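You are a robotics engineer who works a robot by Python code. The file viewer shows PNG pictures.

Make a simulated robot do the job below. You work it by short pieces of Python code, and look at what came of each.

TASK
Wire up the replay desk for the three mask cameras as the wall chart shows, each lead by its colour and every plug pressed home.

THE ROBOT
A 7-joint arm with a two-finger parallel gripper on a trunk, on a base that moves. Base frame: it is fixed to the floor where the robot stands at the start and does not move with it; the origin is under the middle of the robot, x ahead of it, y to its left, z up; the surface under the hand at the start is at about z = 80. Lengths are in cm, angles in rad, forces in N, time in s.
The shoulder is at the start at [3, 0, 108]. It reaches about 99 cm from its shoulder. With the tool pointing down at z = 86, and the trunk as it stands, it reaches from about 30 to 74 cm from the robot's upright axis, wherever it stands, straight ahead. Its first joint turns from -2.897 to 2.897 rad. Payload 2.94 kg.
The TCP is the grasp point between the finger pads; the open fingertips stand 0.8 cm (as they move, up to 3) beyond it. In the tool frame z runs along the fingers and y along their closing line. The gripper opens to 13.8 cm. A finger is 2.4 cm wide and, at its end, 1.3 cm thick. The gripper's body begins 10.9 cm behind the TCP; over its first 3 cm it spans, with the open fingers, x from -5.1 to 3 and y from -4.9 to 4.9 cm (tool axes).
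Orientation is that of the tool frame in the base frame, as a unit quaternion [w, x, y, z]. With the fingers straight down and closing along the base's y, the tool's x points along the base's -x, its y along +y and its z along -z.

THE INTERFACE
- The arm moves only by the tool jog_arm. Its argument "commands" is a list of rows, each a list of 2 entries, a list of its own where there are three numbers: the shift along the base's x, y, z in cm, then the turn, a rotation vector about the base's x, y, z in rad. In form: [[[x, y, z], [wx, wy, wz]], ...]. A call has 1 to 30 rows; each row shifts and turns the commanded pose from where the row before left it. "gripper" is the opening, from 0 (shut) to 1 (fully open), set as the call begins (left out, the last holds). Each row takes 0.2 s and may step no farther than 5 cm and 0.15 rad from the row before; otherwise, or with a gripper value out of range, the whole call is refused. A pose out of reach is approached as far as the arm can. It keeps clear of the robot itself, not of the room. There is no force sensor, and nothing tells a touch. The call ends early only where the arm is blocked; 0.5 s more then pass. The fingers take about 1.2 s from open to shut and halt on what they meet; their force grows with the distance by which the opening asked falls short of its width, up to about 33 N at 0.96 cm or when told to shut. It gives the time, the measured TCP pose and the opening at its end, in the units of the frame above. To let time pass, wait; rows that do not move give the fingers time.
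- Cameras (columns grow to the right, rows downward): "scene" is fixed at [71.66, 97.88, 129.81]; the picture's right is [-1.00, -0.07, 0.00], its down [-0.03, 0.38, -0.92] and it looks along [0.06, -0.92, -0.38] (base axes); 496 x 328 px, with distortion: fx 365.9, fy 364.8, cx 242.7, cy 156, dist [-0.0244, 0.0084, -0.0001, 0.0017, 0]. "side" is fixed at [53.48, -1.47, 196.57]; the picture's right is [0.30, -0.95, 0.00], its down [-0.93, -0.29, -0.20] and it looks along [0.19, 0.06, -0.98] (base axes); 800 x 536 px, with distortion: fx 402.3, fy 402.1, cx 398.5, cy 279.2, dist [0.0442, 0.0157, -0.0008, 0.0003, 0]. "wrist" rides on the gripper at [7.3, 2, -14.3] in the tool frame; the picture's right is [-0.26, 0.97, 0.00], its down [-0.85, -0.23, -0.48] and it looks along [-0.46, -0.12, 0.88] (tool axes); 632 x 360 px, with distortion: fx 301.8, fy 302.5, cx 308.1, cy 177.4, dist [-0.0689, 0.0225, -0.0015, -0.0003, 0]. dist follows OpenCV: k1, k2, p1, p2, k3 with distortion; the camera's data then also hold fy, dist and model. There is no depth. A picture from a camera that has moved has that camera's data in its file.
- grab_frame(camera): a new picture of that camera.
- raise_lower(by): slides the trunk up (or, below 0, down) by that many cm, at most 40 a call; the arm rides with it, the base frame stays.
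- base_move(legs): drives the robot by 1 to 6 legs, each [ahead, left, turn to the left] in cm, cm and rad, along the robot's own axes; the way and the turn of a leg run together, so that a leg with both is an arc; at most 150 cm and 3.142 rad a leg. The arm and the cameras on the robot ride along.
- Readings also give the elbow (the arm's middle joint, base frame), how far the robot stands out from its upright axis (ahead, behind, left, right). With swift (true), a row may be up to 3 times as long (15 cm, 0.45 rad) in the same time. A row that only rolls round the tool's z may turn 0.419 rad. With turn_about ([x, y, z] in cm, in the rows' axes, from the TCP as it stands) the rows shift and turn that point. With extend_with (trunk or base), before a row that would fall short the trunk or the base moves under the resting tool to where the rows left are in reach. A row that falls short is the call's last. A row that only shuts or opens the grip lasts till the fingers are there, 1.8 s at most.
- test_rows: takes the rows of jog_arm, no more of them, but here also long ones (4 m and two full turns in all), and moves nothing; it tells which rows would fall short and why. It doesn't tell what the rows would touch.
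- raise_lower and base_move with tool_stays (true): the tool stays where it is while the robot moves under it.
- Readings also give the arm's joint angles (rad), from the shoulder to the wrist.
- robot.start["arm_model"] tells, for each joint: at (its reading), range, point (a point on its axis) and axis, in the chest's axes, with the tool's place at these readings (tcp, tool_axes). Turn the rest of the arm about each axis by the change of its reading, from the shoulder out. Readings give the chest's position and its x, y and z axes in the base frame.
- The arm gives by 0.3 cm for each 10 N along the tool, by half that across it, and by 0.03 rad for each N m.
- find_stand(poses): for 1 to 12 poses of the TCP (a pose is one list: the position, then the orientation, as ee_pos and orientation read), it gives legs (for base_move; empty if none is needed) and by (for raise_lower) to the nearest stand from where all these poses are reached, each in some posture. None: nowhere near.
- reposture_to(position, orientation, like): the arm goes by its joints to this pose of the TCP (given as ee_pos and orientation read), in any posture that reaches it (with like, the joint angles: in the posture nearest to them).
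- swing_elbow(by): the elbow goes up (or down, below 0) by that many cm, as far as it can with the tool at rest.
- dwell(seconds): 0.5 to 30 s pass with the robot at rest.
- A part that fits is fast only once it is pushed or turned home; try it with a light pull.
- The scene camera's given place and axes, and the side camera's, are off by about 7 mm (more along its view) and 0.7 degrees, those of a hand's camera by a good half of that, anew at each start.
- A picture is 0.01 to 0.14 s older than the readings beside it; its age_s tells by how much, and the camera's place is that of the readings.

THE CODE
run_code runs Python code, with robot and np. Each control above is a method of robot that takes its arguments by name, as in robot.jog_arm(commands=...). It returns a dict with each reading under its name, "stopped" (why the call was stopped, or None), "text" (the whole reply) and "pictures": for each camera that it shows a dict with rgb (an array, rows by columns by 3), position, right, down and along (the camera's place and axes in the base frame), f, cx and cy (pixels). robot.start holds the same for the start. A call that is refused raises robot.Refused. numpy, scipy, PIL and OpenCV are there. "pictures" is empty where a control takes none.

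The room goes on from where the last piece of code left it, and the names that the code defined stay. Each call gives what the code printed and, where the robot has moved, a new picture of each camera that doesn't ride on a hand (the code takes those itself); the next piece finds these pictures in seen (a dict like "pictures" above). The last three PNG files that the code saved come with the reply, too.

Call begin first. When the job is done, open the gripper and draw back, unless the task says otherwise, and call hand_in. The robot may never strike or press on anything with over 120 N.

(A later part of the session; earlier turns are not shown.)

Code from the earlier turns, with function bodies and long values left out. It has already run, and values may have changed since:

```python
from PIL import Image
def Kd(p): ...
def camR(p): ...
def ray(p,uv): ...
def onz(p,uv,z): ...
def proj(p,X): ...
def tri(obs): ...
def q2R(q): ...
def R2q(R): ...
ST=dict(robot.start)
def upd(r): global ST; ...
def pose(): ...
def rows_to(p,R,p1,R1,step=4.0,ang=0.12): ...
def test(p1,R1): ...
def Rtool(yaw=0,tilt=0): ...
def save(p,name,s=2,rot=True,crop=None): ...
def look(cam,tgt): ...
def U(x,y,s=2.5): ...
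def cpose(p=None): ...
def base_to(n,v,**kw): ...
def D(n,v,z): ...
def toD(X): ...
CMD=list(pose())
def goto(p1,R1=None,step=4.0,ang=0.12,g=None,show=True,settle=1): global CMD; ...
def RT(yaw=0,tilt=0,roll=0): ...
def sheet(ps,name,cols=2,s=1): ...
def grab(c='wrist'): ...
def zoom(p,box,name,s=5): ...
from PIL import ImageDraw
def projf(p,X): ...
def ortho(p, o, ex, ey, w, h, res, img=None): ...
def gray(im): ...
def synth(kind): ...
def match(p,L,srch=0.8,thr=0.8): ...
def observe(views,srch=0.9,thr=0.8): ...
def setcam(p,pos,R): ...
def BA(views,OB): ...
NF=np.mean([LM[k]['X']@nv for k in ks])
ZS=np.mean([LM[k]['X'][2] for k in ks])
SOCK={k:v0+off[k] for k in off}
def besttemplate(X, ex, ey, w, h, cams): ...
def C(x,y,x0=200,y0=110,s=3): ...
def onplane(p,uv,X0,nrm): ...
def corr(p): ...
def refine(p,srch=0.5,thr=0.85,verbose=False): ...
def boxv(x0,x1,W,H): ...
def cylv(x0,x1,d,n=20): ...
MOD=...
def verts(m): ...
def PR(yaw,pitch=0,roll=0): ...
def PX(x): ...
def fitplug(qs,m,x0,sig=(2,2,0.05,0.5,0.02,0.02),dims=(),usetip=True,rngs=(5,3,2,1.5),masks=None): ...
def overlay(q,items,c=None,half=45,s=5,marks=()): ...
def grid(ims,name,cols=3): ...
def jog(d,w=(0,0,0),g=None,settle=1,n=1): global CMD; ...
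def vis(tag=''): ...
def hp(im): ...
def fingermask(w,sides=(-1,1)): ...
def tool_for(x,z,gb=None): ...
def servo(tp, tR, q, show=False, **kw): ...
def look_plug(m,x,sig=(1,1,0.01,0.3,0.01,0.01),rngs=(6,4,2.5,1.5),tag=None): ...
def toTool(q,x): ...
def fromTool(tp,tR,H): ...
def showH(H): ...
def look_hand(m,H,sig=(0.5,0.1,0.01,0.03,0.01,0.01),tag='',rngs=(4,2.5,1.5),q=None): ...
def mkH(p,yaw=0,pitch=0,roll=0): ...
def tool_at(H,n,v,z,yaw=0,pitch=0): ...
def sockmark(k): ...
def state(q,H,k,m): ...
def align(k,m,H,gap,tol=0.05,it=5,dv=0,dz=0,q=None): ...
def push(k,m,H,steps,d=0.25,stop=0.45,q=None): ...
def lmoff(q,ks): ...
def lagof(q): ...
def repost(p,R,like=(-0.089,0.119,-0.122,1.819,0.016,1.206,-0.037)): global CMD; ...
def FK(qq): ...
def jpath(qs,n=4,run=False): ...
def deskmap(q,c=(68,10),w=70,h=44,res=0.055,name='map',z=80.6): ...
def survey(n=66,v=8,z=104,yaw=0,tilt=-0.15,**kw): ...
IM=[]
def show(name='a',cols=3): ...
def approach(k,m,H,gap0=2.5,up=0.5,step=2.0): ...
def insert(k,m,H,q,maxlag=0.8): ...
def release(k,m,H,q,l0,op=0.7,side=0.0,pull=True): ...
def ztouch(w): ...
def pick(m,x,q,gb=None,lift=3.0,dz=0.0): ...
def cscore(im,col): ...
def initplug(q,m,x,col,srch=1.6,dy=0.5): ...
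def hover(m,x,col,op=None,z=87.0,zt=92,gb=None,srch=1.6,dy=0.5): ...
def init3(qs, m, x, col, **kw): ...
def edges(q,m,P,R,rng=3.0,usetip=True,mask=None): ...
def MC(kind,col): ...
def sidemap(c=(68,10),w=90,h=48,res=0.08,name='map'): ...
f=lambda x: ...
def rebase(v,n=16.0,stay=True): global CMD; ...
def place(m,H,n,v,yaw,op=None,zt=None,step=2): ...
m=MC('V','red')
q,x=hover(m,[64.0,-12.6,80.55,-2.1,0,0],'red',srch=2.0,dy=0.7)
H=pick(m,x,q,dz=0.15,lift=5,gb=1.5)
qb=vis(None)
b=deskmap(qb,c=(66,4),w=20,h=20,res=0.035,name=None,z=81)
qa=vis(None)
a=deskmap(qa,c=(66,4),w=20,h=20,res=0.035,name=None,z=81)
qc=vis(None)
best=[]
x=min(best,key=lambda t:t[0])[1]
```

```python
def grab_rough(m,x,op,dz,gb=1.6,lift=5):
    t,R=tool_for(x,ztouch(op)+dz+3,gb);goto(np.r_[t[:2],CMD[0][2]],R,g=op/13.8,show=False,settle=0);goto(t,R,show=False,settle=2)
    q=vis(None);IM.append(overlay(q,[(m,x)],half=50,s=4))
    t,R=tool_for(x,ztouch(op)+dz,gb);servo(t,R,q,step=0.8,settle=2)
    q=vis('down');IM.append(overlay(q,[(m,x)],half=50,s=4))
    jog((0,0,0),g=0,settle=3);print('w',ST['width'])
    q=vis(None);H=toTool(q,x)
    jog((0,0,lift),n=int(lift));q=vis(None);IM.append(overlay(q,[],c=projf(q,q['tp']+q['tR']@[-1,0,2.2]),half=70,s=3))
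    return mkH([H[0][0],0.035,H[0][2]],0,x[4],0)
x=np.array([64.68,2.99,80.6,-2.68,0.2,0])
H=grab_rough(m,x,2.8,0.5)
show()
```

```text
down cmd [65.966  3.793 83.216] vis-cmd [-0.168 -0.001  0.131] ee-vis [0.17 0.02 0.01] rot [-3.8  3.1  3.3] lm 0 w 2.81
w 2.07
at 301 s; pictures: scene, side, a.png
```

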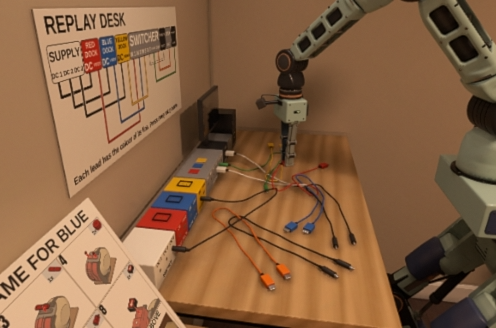

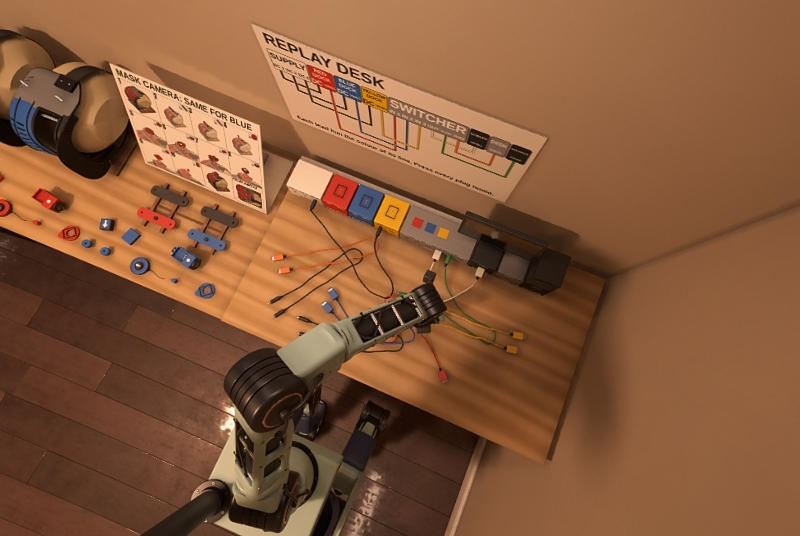

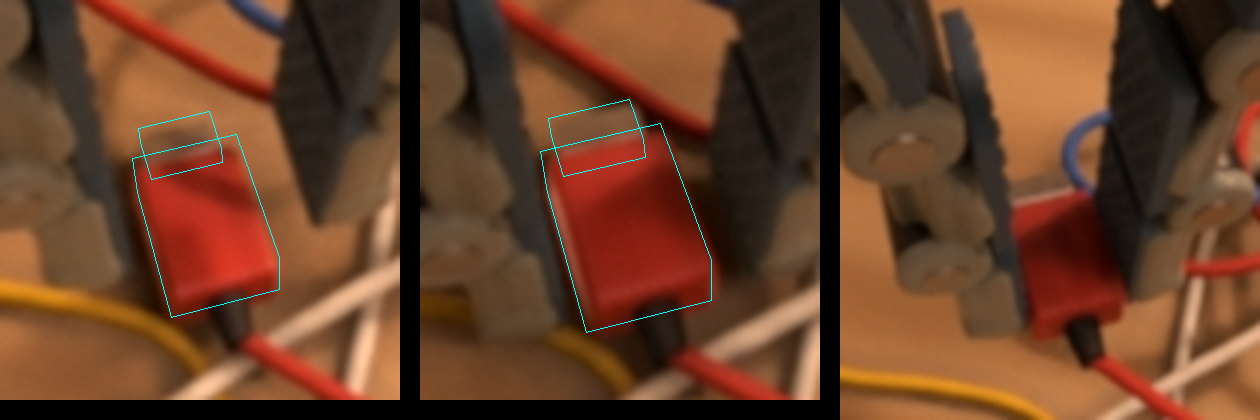

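```python
goto(D(71,6,90),RT(-1.4),step=1.5,ang=0.1,show=False,settle=0)
goto(D(78,13,88),RT(0),step=1.5,ang=0.1,show=False,settle=0)
goto(D(79,13,83.45),RT(0),step=1.5,show=False,settle=2)
jog((0,0,0),g=3.2/13.8,settle=3);jog((0,0,8),n=4)
m=MC('V','red')
q,x=hover(m,[80.5,13,80.55,0,0,0],'red')
xg,_,info=fitplug([q],MOD['V'],x,sig=(1,1,0.003,0.3,0.002,0.002),rngs=(3,2,1.5));print('generic',xg,info)
IM.append(overlay(q,[(m,xg)],half=50,s=4))
show()
```

```text
high plug [80.635 12.875 80.55  -0.205  0.    -0.   ] (68, 0.39)
hover plug [80.646 12.873 80.55  -0.206 -0.    -0.001] (79, 0.27) lm 13 q [0.082, 0.824, -0.028, 1.307, 0.031, 1.012, 0.098]
generic [80.651 12.858 80.55  -0.178 -0.    -0.   ] (79, 0.44)
at 313 s; pictures: scene, side, a.png
```

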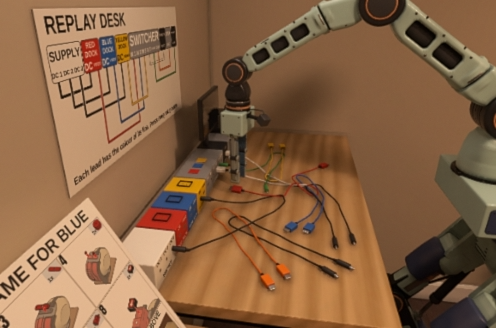

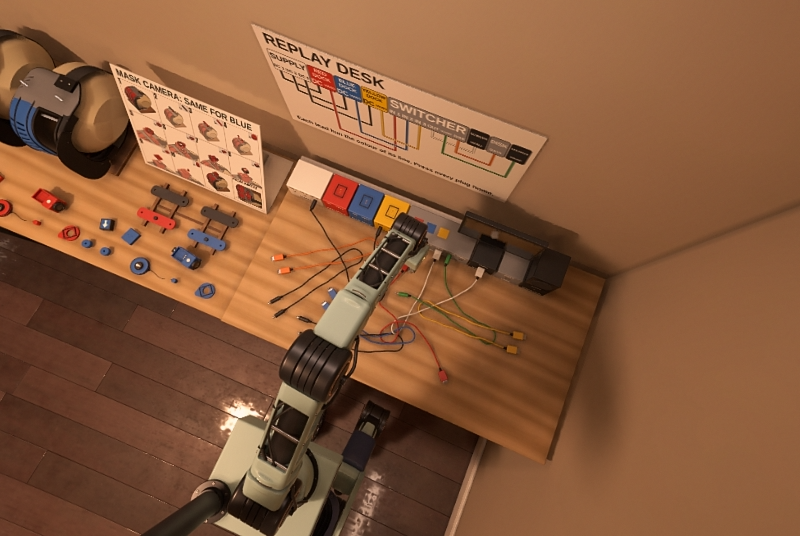

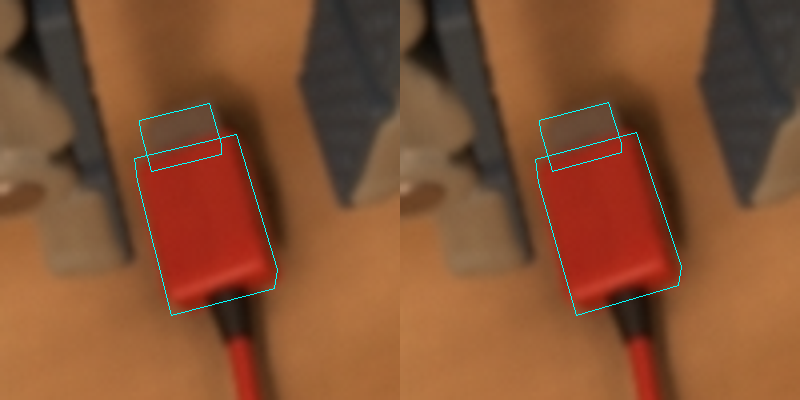

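```python
def sideview(x,dyaw,tilt=0.35,z=87.5):
    c=D(*x[:3])-PR(x[3])[:,0]*1.3;R=RT(x[3]+dyaw,tilt)
    t=c-R[:,2]*(z-80.6)/abs(R[2,2])-R[:,0]*2.0
    if CMD[0][2]<90: goto(np.r_[CMD[0][:2],90],show=False,settle=0)
    goto(np.r_[t[:2],max(t[2],90)],R,g=5.5/13.8,show=False,settle=0);goto(t,R,show=False,settle=2);return vis(None)
qh=q
qs1=sideview(x,1.0)
for mm in (m,MOD['V']):
    x6,_,info=fitplug([qh,qs1],mm,x,sig=(1,1,.5,.5,.3,.3),rngs=(5,4,3,2,1.5));print(x6,info)
grid([overlay(q_,[(m,x6)],half=45,s=5) for q_ in (qh,qs1)]+[overlay(qs1,[],c=projf(qs1,D(*x[:3])),half=45,s=5)],'a')
```

```text
[80.597 12.849 80.644 -0.206  0.013 -0.155] (156, 0.23)
[80.739 13.106 80.137 -0.047  0.333  0.353] (112, 0.43)
at 317 s; pictures: scene, side, a.png
```

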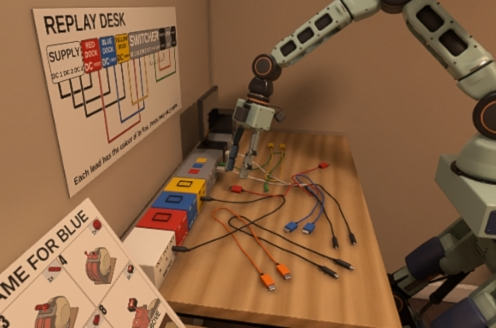

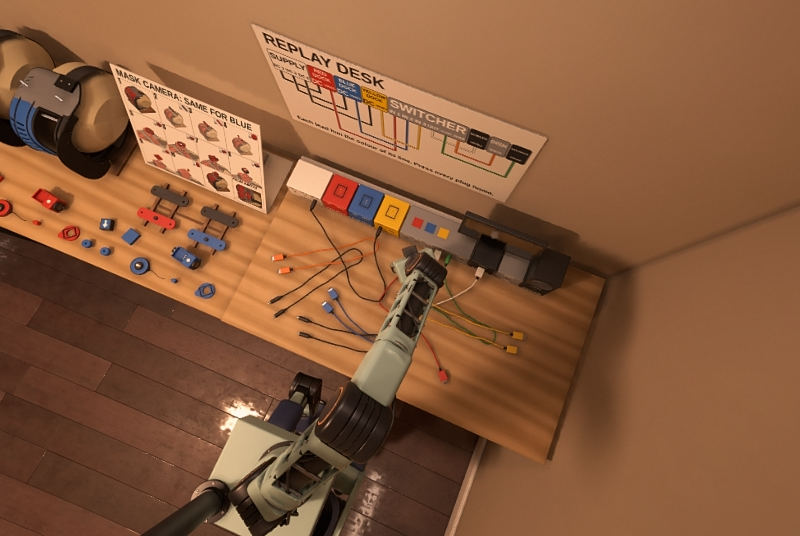

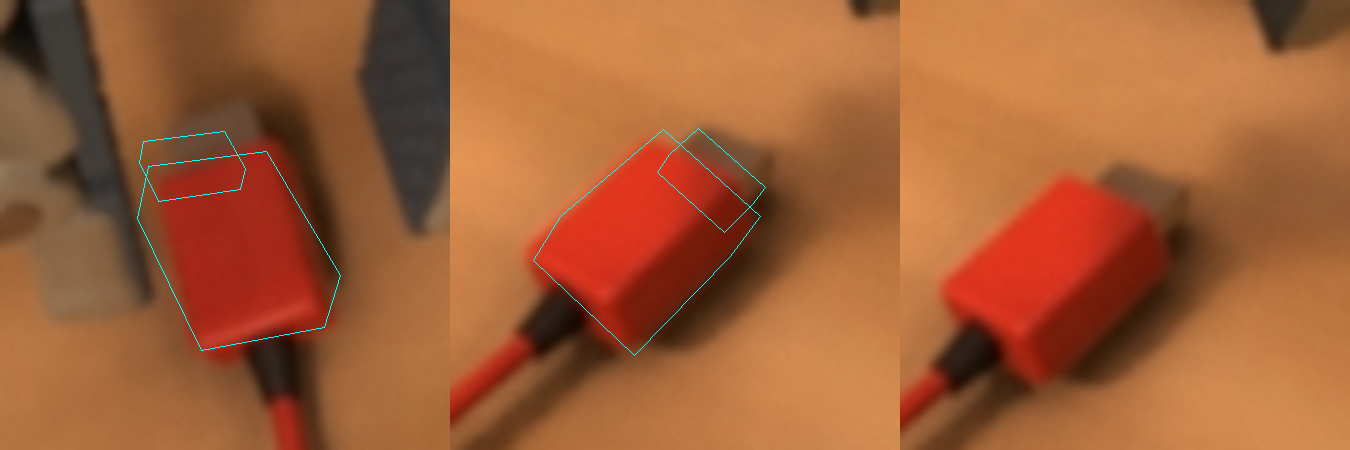

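```python
x=np.array([80.6,12.85,80.66,-0.206,0.01,-0.155])
q,x=hover(m,x,'red',srch=0.6,dy=0.1,zt=89)
H=pick(m,x,q,lift=6)
goto(D(78,25,90),RT(0.4),step=1.2,ang=0.1,show=False)
goto(D(79,36,89),RT(0.4),step=1.0,ang=0.1,show=False)
k='rV';q,H6=approach(k,m,H,step=1)
show()
sidemap(c=(68,15),w=80,h=44,res=0.09)
```

```text
high plug [80.587 12.846 80.66  -0.204  0.01  -0.155] (76, 0.21)
hover plug [80.599 12.858 80.66  -0.201  0.01  -0.155] (84, 0.3) lm 11 q [0.07, 0.824, -0.044, 1.311, 0.045, 1.007, 0.089]
low [80.61  12.843 80.659 -0.209  0.01  -0.156] (89, 0.37)
down [80.611 12.814 80.658 -0.211  0.01  -0.157] (98, 0.42) lm 6 z 82.91 lag [ 0.015  0.113 -0.2  ] in hand [-1.943 -0.034  2.25 ] ypr [-0.011  0.009 -0.16 ]
closed w 2.24 in hand [-1.933  0.035  2.173] ypr [-0.005  0.01  -0.   ]
plug [80.677 12.985 86.82  -0.173  0.009  0.003] (55, 0.32) in hand [-1.965  0.102  2.173] ypr [ 0.037  0.009 -0.   ]
plug [83.274 37.257 84.132  0.064 -0.002 -0.006] (56, 0.23) in hand [-1.952  0.14   2.172] ypr [0.056 0.009 0.   ]
  tip [-2.463 -0.158  0.73 ] ang [ 0.004 -0.002 -0.005] lm 15
  tip [-0.353  0.04  -0.005] ang [-0.003 -0.001  0.003] lm 13
at 334 s; pictures: scene, side, a.png, map.png
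```

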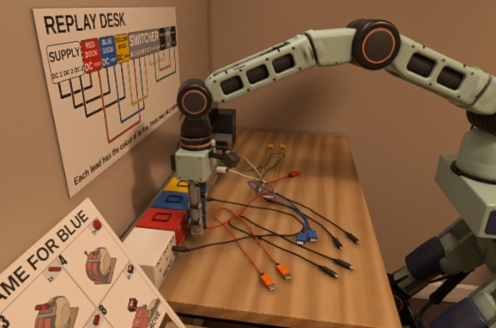

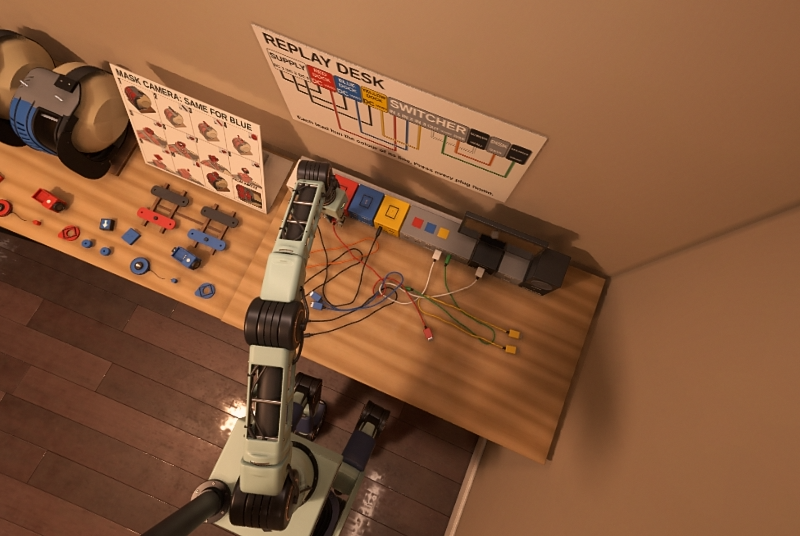

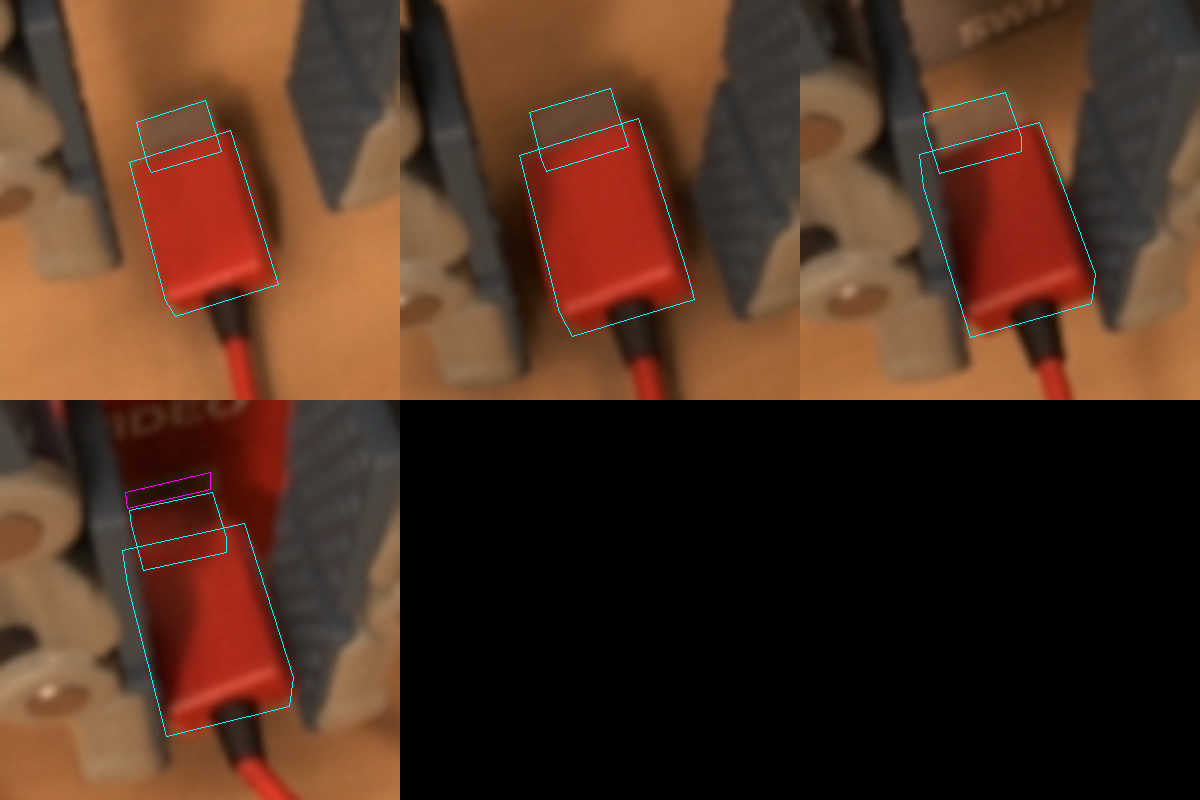

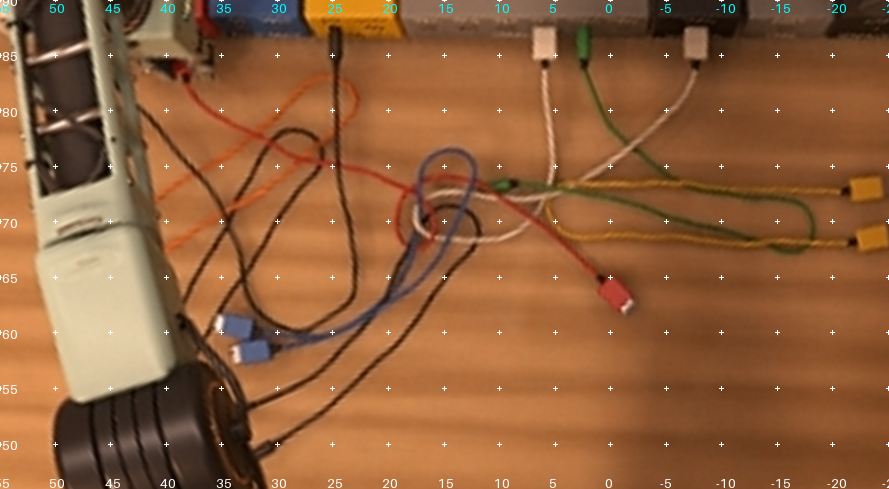

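```python
goto(D(79,36,86),RT(0),step=1.5,show=False,settle=2);q=vis(None)
def wire(q,m,x,half=32,s=9):
    P,R=PX(x);c=projf(q,P-R[:,0]*0.9);x0,y0=int(c[0])-half,int(c[1])-half
    a=q['rgb'][y0:y0+2*half,x0:x0+2*half].astype(np.float32);a=(255*(a/a.max())**0.8).astype(np.uint8)
    im=Image.fromarray(a).resize((2*half*s,2*half*s),Image.BICUBIC);raw=np.array(im.rotate(180));d=ImageDraw.Draw(im)
    for V in verts(m):
        u=(projf(q,P+V@R.T)-[x0,y0]+0.5)*s-0.5
        for i,j in [(1,3),(3,7),(7,5),(5,1),(0,1),(2,3),(0,2),(0,4),(4,5)]: d.line([tuple(u[i]),tuple(u[j])],fill=(0,255,255))
    return np.array(im.rotate(180)),raw
ims=[]
for ro in (-0.2,-0.35,-0.5):
    x=fromTool(q['tp'],q['tR'],mkH([-1.9,0.035,2.05],0,0,ro))
    x2,_,info=fitplug([q],m,x,sig=(0.5,0.1,0.01,0.01,0.005,0.1),rngs=(4,2.5,1.5),masks=[fingermask(ST['width'],(1,))]);print(info,end=' ');showH(toTool(q,x2))
    x2,_,info=fitplug([q],m,x,sig=(0.5,0.02,0.003,0.002,0.002,0.002),rngs=(4,2.5,1.5),masks=[fingermask(ST['width'],(1,))]);print(info,end=' ');showH(toTool(q,x2))
    a,raw=wire(q,m,x2);ims.append(a)
grid(ims+[raw],'a',2)
```

```text
(56, 0.32) in hand [-1.9    0.006  2.055] ypr [ 0.016  0.    -0.182]
(57, 0.37) in hand [-1.897  0.008  2.05 ] ypr [ 0.001  0.    -0.2  ]
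(57, 0.34) in hand [-1.887  0.033  2.055] ypr [ 0.012  0.    -0.246]
(57, 0.45) in hand [-1.888  0.057  2.051] ypr [ 0.   -0.   -0.35]
(57, 0.38) in hand [-1.893  0.037  2.056] ypr [ 0.014  0.    -0.25 ]
(52, 0.38) in hand [-1.848  0.098  2.05 ] ypr [ 0.   0.  -0.5]
at 335 s; pictures: scene, side, a.png
```

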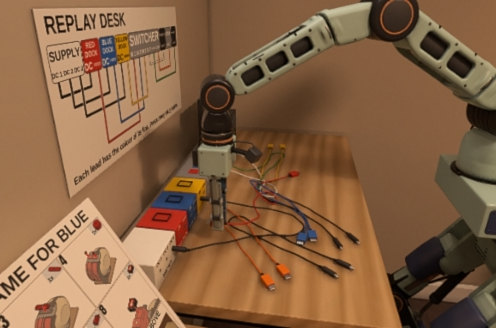

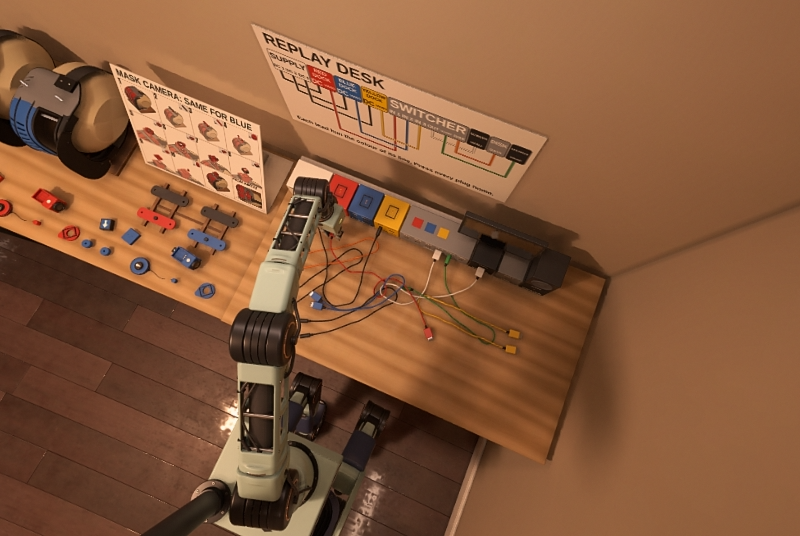

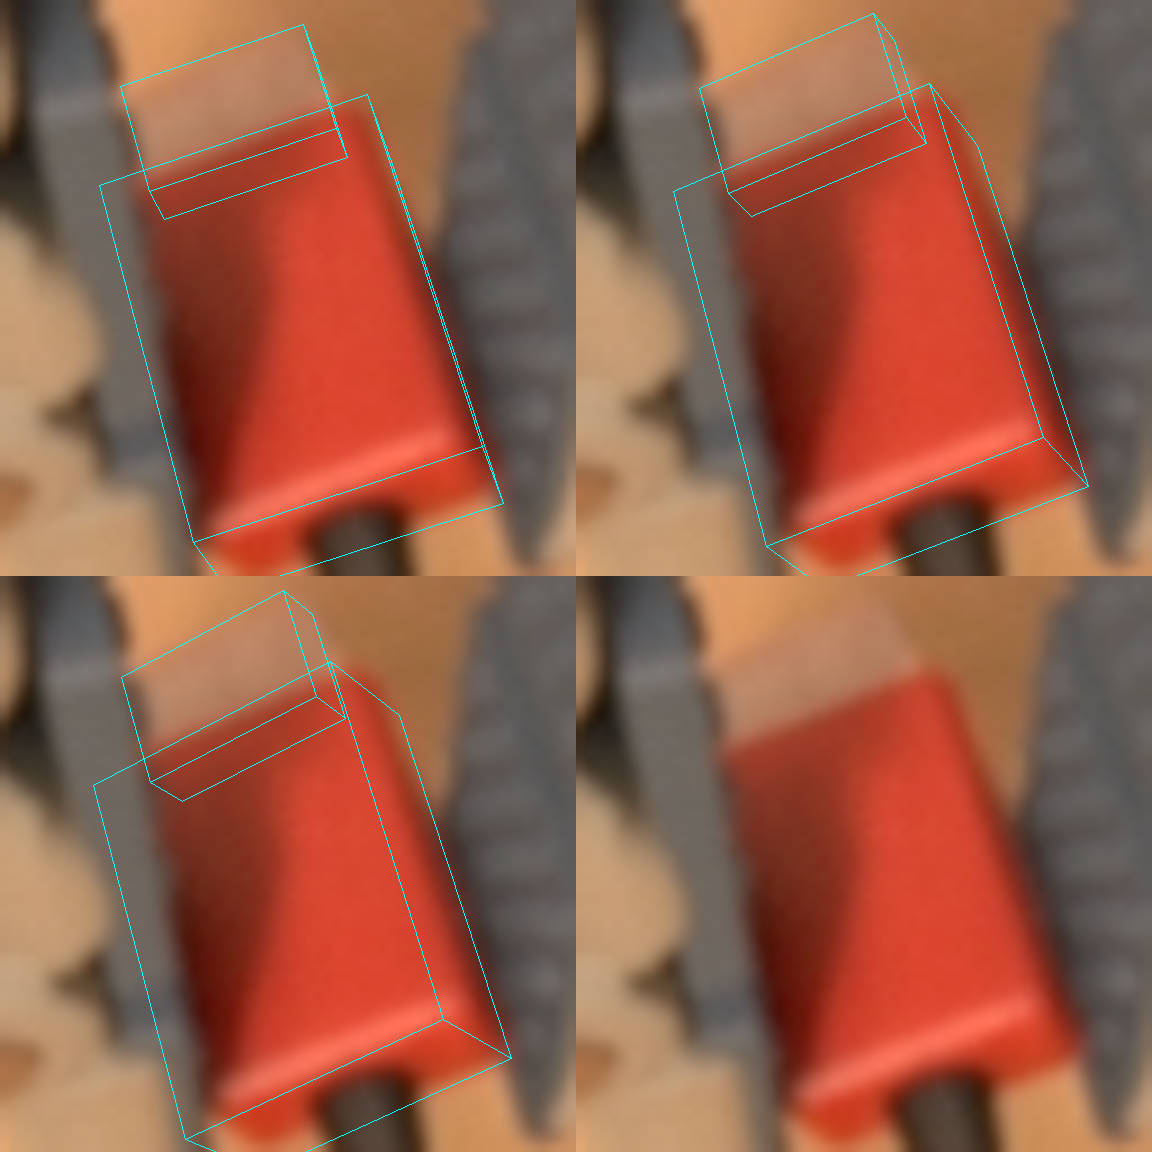

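```python
H=mkH([-1.87,0.04,2.01],0,0,-0.32)
t,R=tool_at(H,NF-2.5-m['tl'],SOCK[k],ZS+0.5);print(test(t,R))
q,H6=approach(k,m,H,step=1)
ok,q,l0=insert(k,m,H,q);print(ST['width'])
show()
```

```text
every row is in reach
plug [83.358 37.403 84.251  0.024 -0.003 -0.003] (56, 0.44) in hand [-1.874  0.11   2.033] ypr [ 0.019  0.006 -0.32 ]
  tip [-2.397  0.02   0.851] ang [ 0.004 -0.003 -0.003] lm 8
  tip [-0.576 -0.071 -0.107] ang [-0.005 -0.003  0.002] lm 8
  tip [-0.423 -0.072  0.065] ang [-0.004 -0.002  0.001] lm 9
  tip [-0.441  0.018 -0.07 ] ang [-0.004 -0.002  0.002] lm 8
(-0.16 0.03 0.06|-0.03) (0.00 -0.03 -0.02|0.06) (0.18 -0.01 -0.02|0.11) (0.34 0.03 -0.02|0.20) (0.41 0.03 -0.02|0.37) (0.71 0.03 -0.02|0.33) (0.88 0.03 -0.02|0.40) (0.92 0.03 -0.02|0.51) (0.92 0.04 -0.02|0.66) lm 11 ok True
plug [86.785 37.448 83.393  0.02   0.014  0.   ] (52, 0.43) in hand [-1.988  0.135  2.039] ypr [ 0.018  0.006 -0.32 ]
2.24
at 344 s; pictures: scene, side, a.png
```

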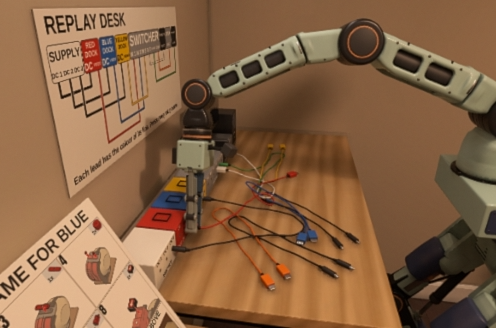

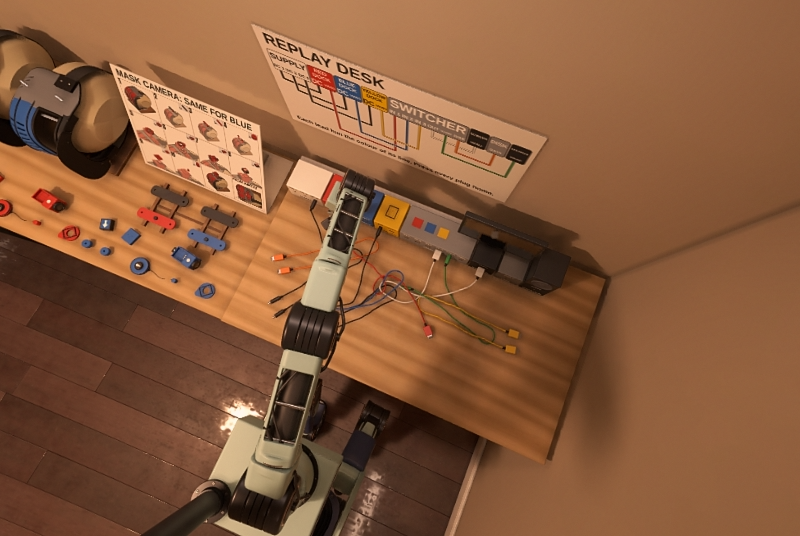

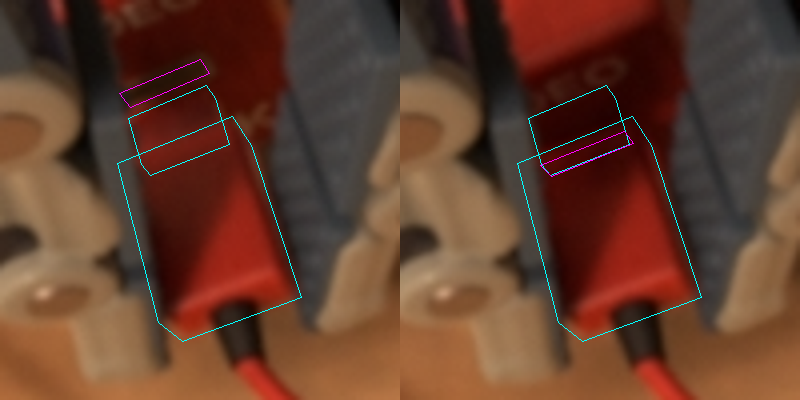

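```python
def release(k,m,H,q,l0,op=0.7,side=0.0,pull=True):
    e0=state(q,H,k,m)[1]
    if pull:
        jog((l0-lagof(q)[0]-0.2,0,0));q=vis(None);e=state(q,H,k,m)[1];print('pull: depth',e0[0].round(3),'->',e[0].round(3),'lag',(lagof(q)[0]-l0).round(2))
        if e[0]<e0[0]-0.05: print('CAME OUT');return None
        jog((0.22,0,0))
    jog((0,side,0),g=(ST['width']+op)/13.8,settle=3)
    up=-toD(CMD[1][:,2]);up[0]=min(up[0],0)
    jog(1.6*up,n=2,settle=0);jog(1.6*up+[-1.0,0,0],n=1)
    q=vis(None)
    xs,_,info=fitplug([q],m,[NF+0.02,SOCK[k],ZS,0,0,0],sig=(1,1,0.003,0.1,0.002,0.002),rngs=(4,2.5,1.5),usetip=False,masks=[fingermask(ST['width'])]);print('seated',k,xs-[NF,SOCK[k],ZS,0,0,0],info)
    IM.append(overlay(q,[(m,xs)],half=50,s=4))
    return xs
xs=release(k,m,H,q,l0)
show()
goto(D(78,33,95),RT(),show=False)
qs=survey(68,17,98,c=(69,16),w=50,h=38,res=0.04)
```

```text
pull: depth 0.92 -> 0.922 lag -0.19
seated rV [ 0.203  0.196 -0.     0.073 -0.     0.   ] (48, 0.5)
at 351 s; pictures: scene, side, a.png, map.png
```

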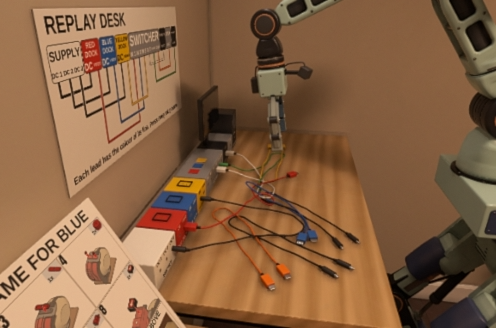

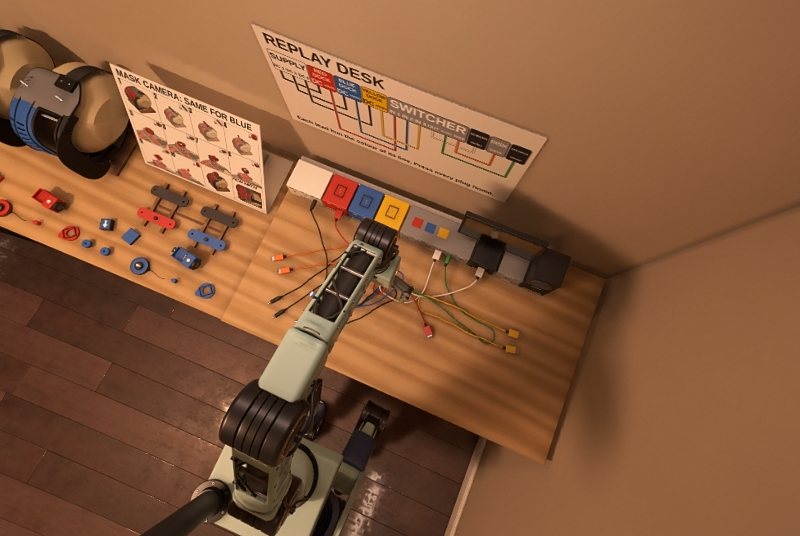

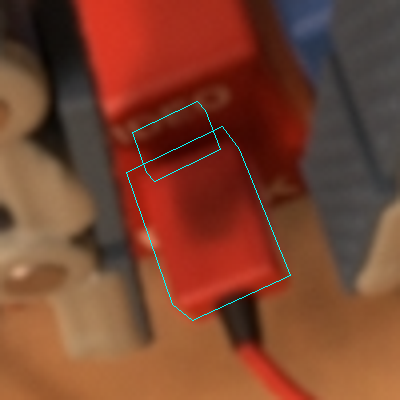

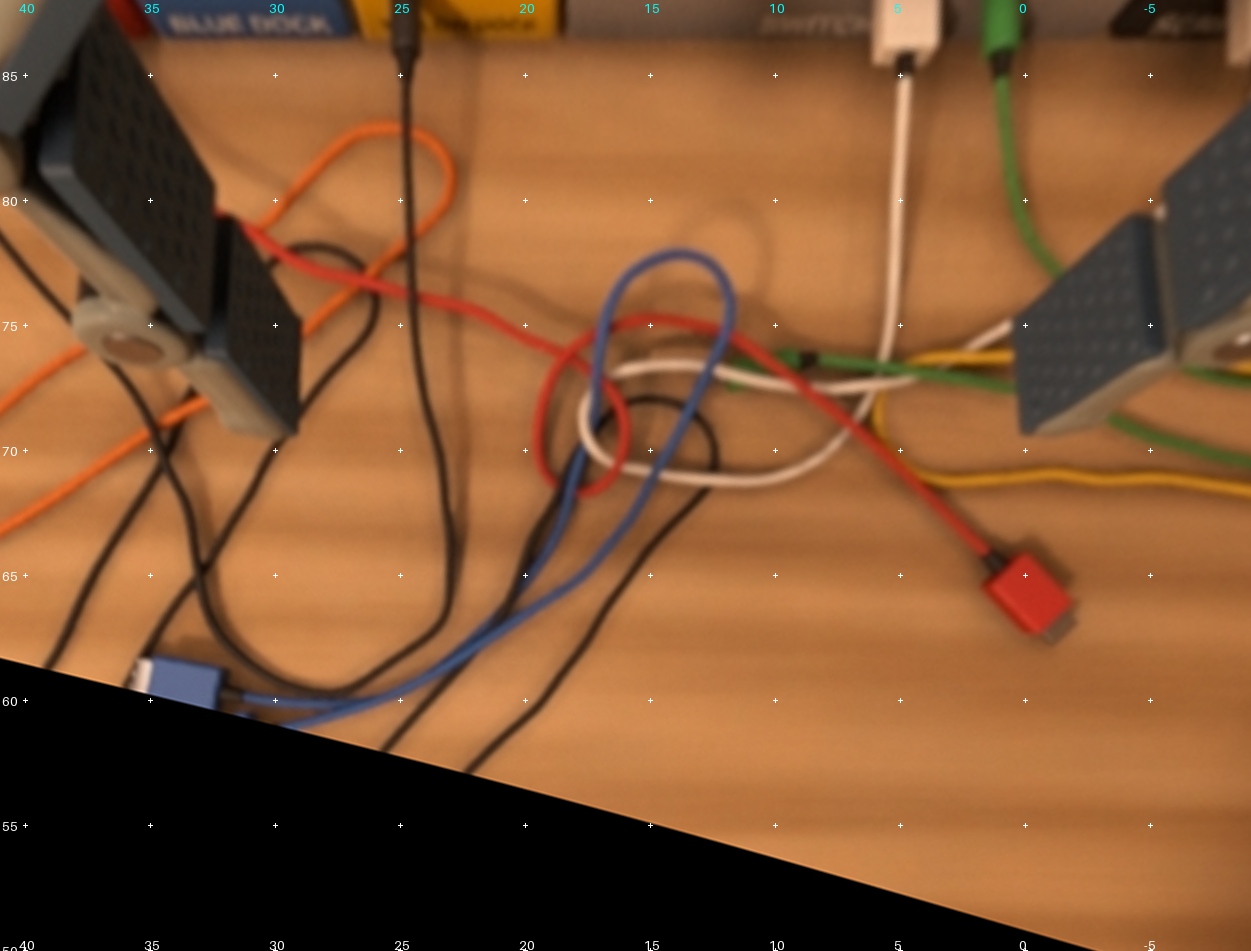

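```python
goto(D(72,0,91),RT(0,0),show=False,settle=2);qa=vis(None)
a=deskmap(qa,c=(72,2),w=26,h=16,res=0.03,name=None,z=80.8)
goto(D(72,1,90),RT(1.35,0),show=False,settle=2);qb=vis(None)
b=deskmap(qb,c=(72,2),w=26,h=16,res=0.03,name=None,z=80.8)
grid([a,b],'a',1);print(qa['nlm'],qb['nlm'],ST['joint angles'])
```

```text
12 11 [0.51, 0.677, 0.267, 1.496, -0.197, 0.993, -1.534]
at 356 s; pictures: scene, side, a.png
```

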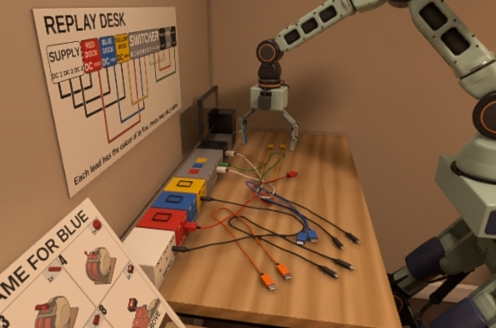

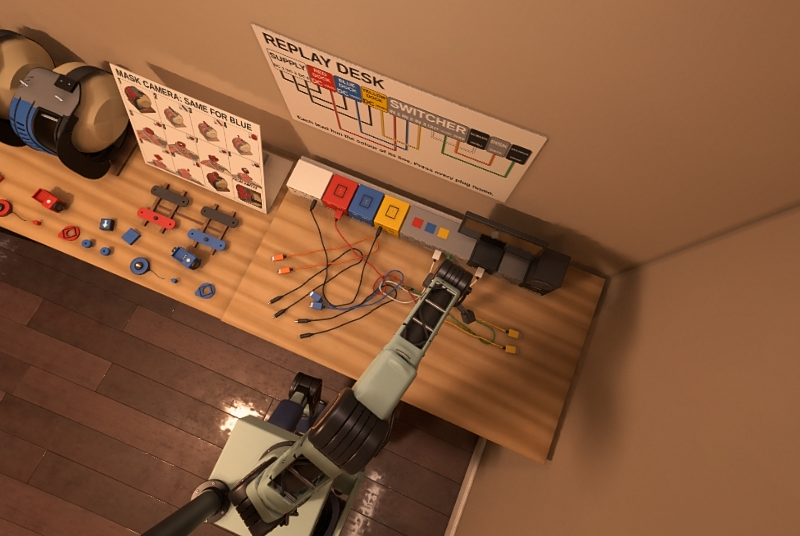

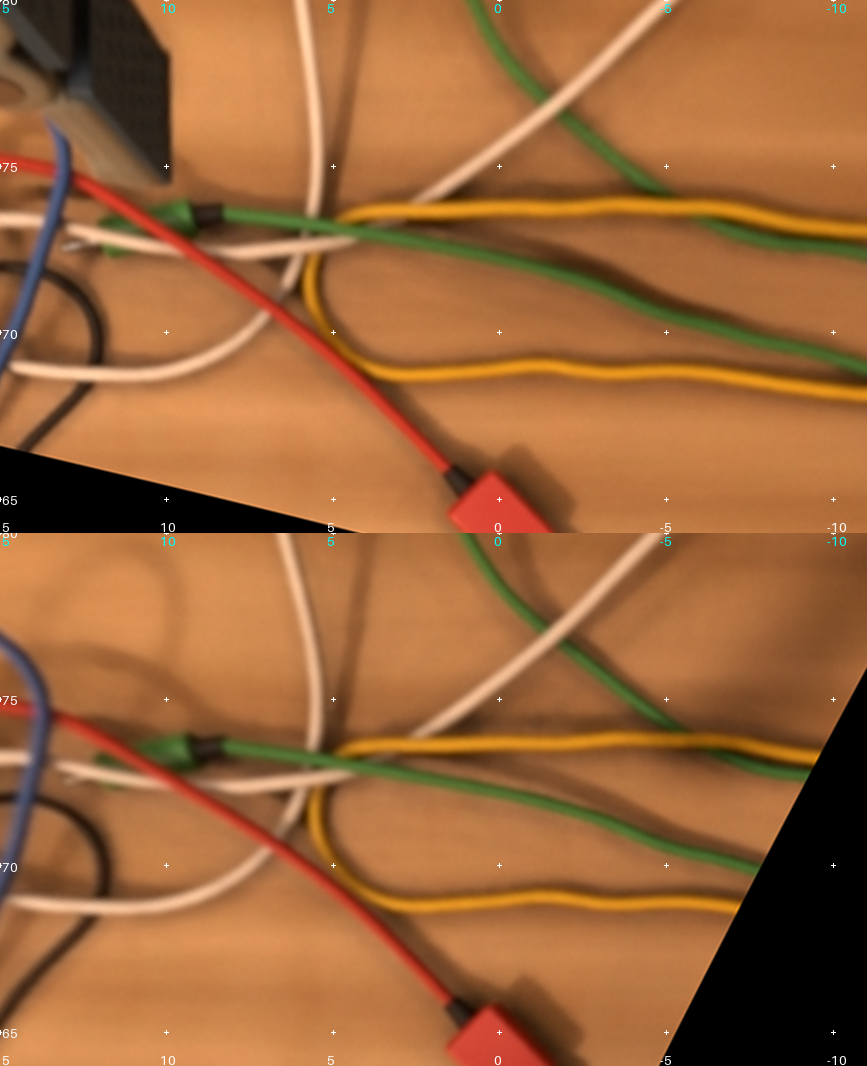

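```python
goto(D(71.1,-3.7,86),RT(1.23),g=1.4/13.8,show=False,settle=3);q=vis('')
IM.append(overlay(q,[],c=projf(q,D(71.1,-3.7,80.6)),half=60,s=3,marks=[[D(71.1,-3.7,80.6)+PR(1.23)[:,0]*s for s in(-1.2,1.2)]]))
servo(D(71.1,-3.7,82.8),RT(1.23),q,step=0.8,settle=2);q=vis('')
IM.append(overlay(q,[],c=projf(q,D(71.1,-3.7,80.6)),half=60,s=3))
jog((0,0,0),g=0,settle=3);print(ST['width'])
goto(D(72.5,-9,85),RT(1.4),step=0.8,show=False);q=vis(None)
save(q,'w',1.5);show()
```

```text
cmd [71.1 -3.7 86. ] vis-cmd [-0.005 -0.021  0.45 ] ee-vis [ 0.28 -0.1   0.09] rot [ 6.4 -2.5  2.8] lm 3 w 1.38
 cmd [71.105 -3.679 82.35 ] vis-cmd [-0.011 -0.024  0.672] ee-vis [ 0.11 -0.12  0.07] rot [ 3.5 -2.8  6.6] lm 3 w 1.38
0.29
at 362 s; pictures: scene, side, w.png, a.png
```

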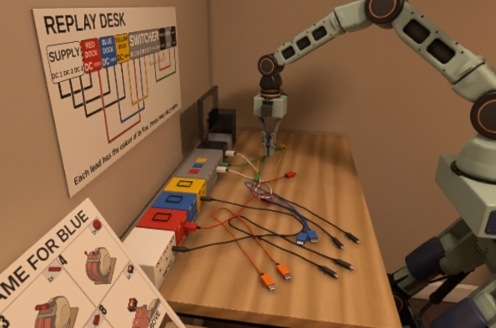

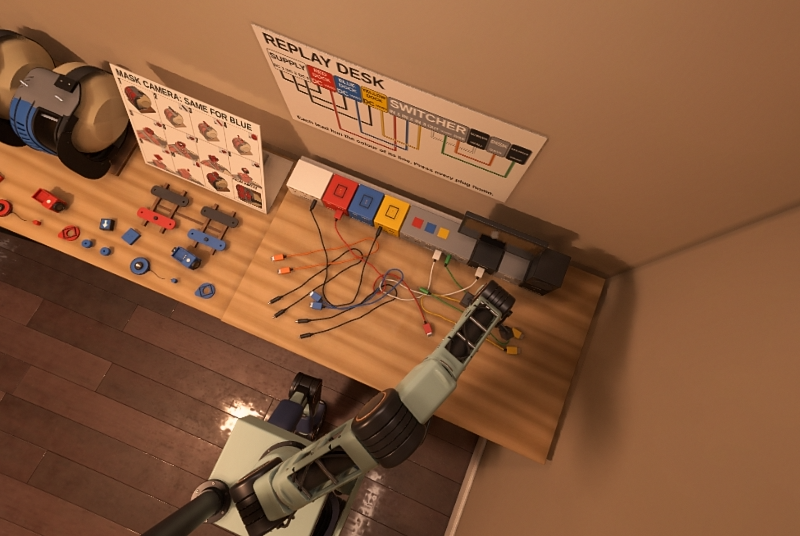

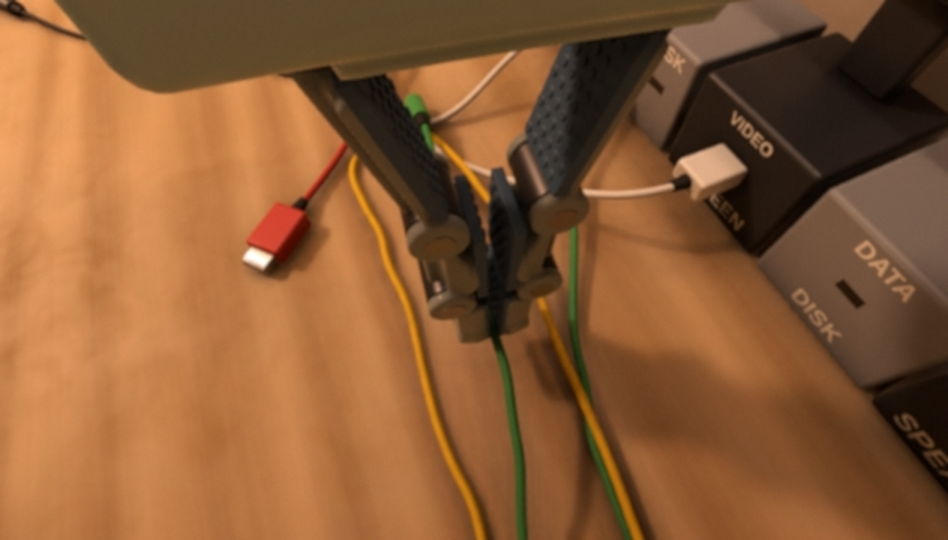

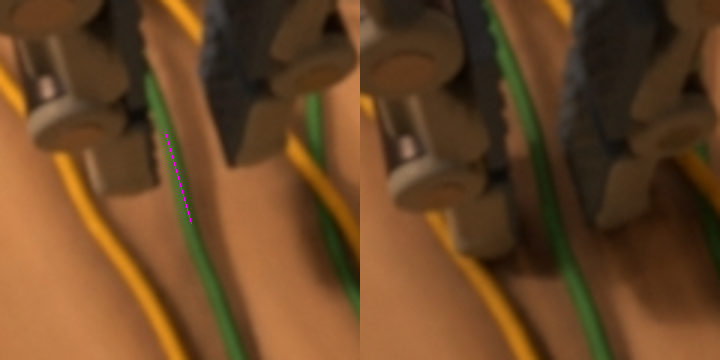

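```python
goto(D(70,-15,88),RT(1.2),step=1.0,show=False)
goto(D(60,-21,86),RT(0.9),step=1.0,show=False)
goto(D(56,-23,83.2),RT(0.9),step=1.0,show=False)
jog((0,0,0),g=2.0/13.8,settle=3);jog((0,0,10),n=4)
goto(D(62,-8,98),RT(0),show=False)
rebase(-6)
qs=survey(66,-10,98,c=(69,-10),w=50,h=38,res=0.05)
```

```text
base n,v,h 15.921791781820371 -5.792870312406212 -0.078
at 381 s; pictures: scene, side, map.png
```

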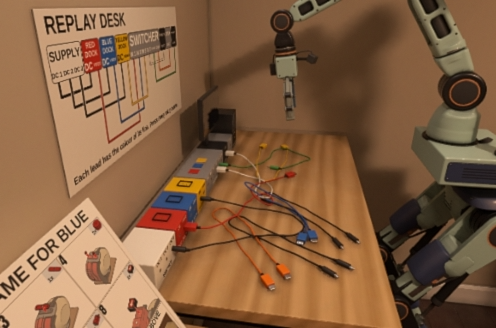

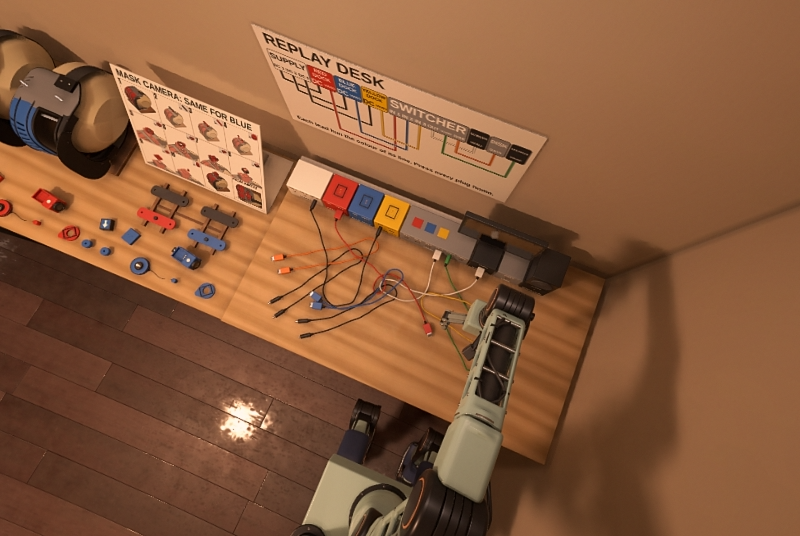

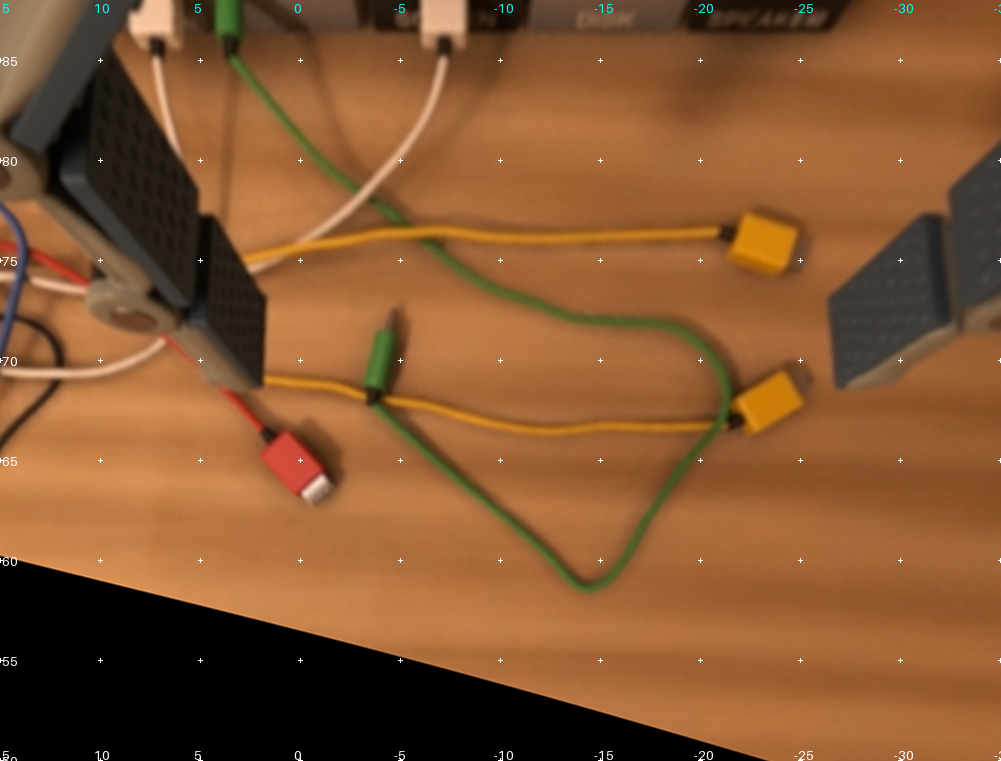

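```python
def inspect(m,x,col,dyaw,srch=1.6,dy=0.5,op=None):
    x=np.array(x,float)
    qs1=sideview(x,dyaw)
    q,x=hover(m,x,col,srch=srch,dy=dy,zt=89.5,op=op)
    res=[]
    for ro in ((0,) if m['r'] else (-0.3,0,0.3)):
        x0=x.copy();x0[5]=ro;x0[2]+=abs(ro)*0.7
        x6,_,info=fitplug([q,qs1],m,x0,sig=(1,1,.3,.5,.2,.001 if m['r'] else .3),rngs=(4,3,2,1.5),masks=[fingermask(ST['width']),fingermask(5.5)]);print('  3D',x6,info);res.append((info[1]/info[0],x6))
    x6=min(res,key=lambda t:t[0])[1]
    IM.pop();IM.append(wire2(q,m,x6));IM.append(wire2(qs1,m,x6))
    return q,x6
def wire2(q,m,x):
    if m['r']: return overlay(q,[(m,x)],half=50,s=4)
    return wire(q,m,x,half=40,s=5)[0]
m=MC('V','yellow')
q,x=inspect(m,[75.4,-24.5,80.55,-1.85,0,0],'yellow',1.1)
show()
```

```text
high plug [ 75.578 -24.474  80.55   -1.88   -0.      0.001] (67, 0.32)
hover plug [ 75.696 -24.488  80.55   -1.856  -0.      0.001] (73, 0.41) lm 0 q [0.11, 0.827, -0.316, 1.344, 0.278, 1.007, 1.421]
  3D [ 75.544 -24.535  80.438  -1.911  -0.062  -0.178] (162, 0.59)
  3D [ 75.627 -24.584  80.258  -1.825   0.063   0.141] (154, 0.49)
  3D [ 75.633 -24.578  80.26   -1.832   0.048   0.123] (155, 0.49)
at 388 s; pictures: scene, side, a.png
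```

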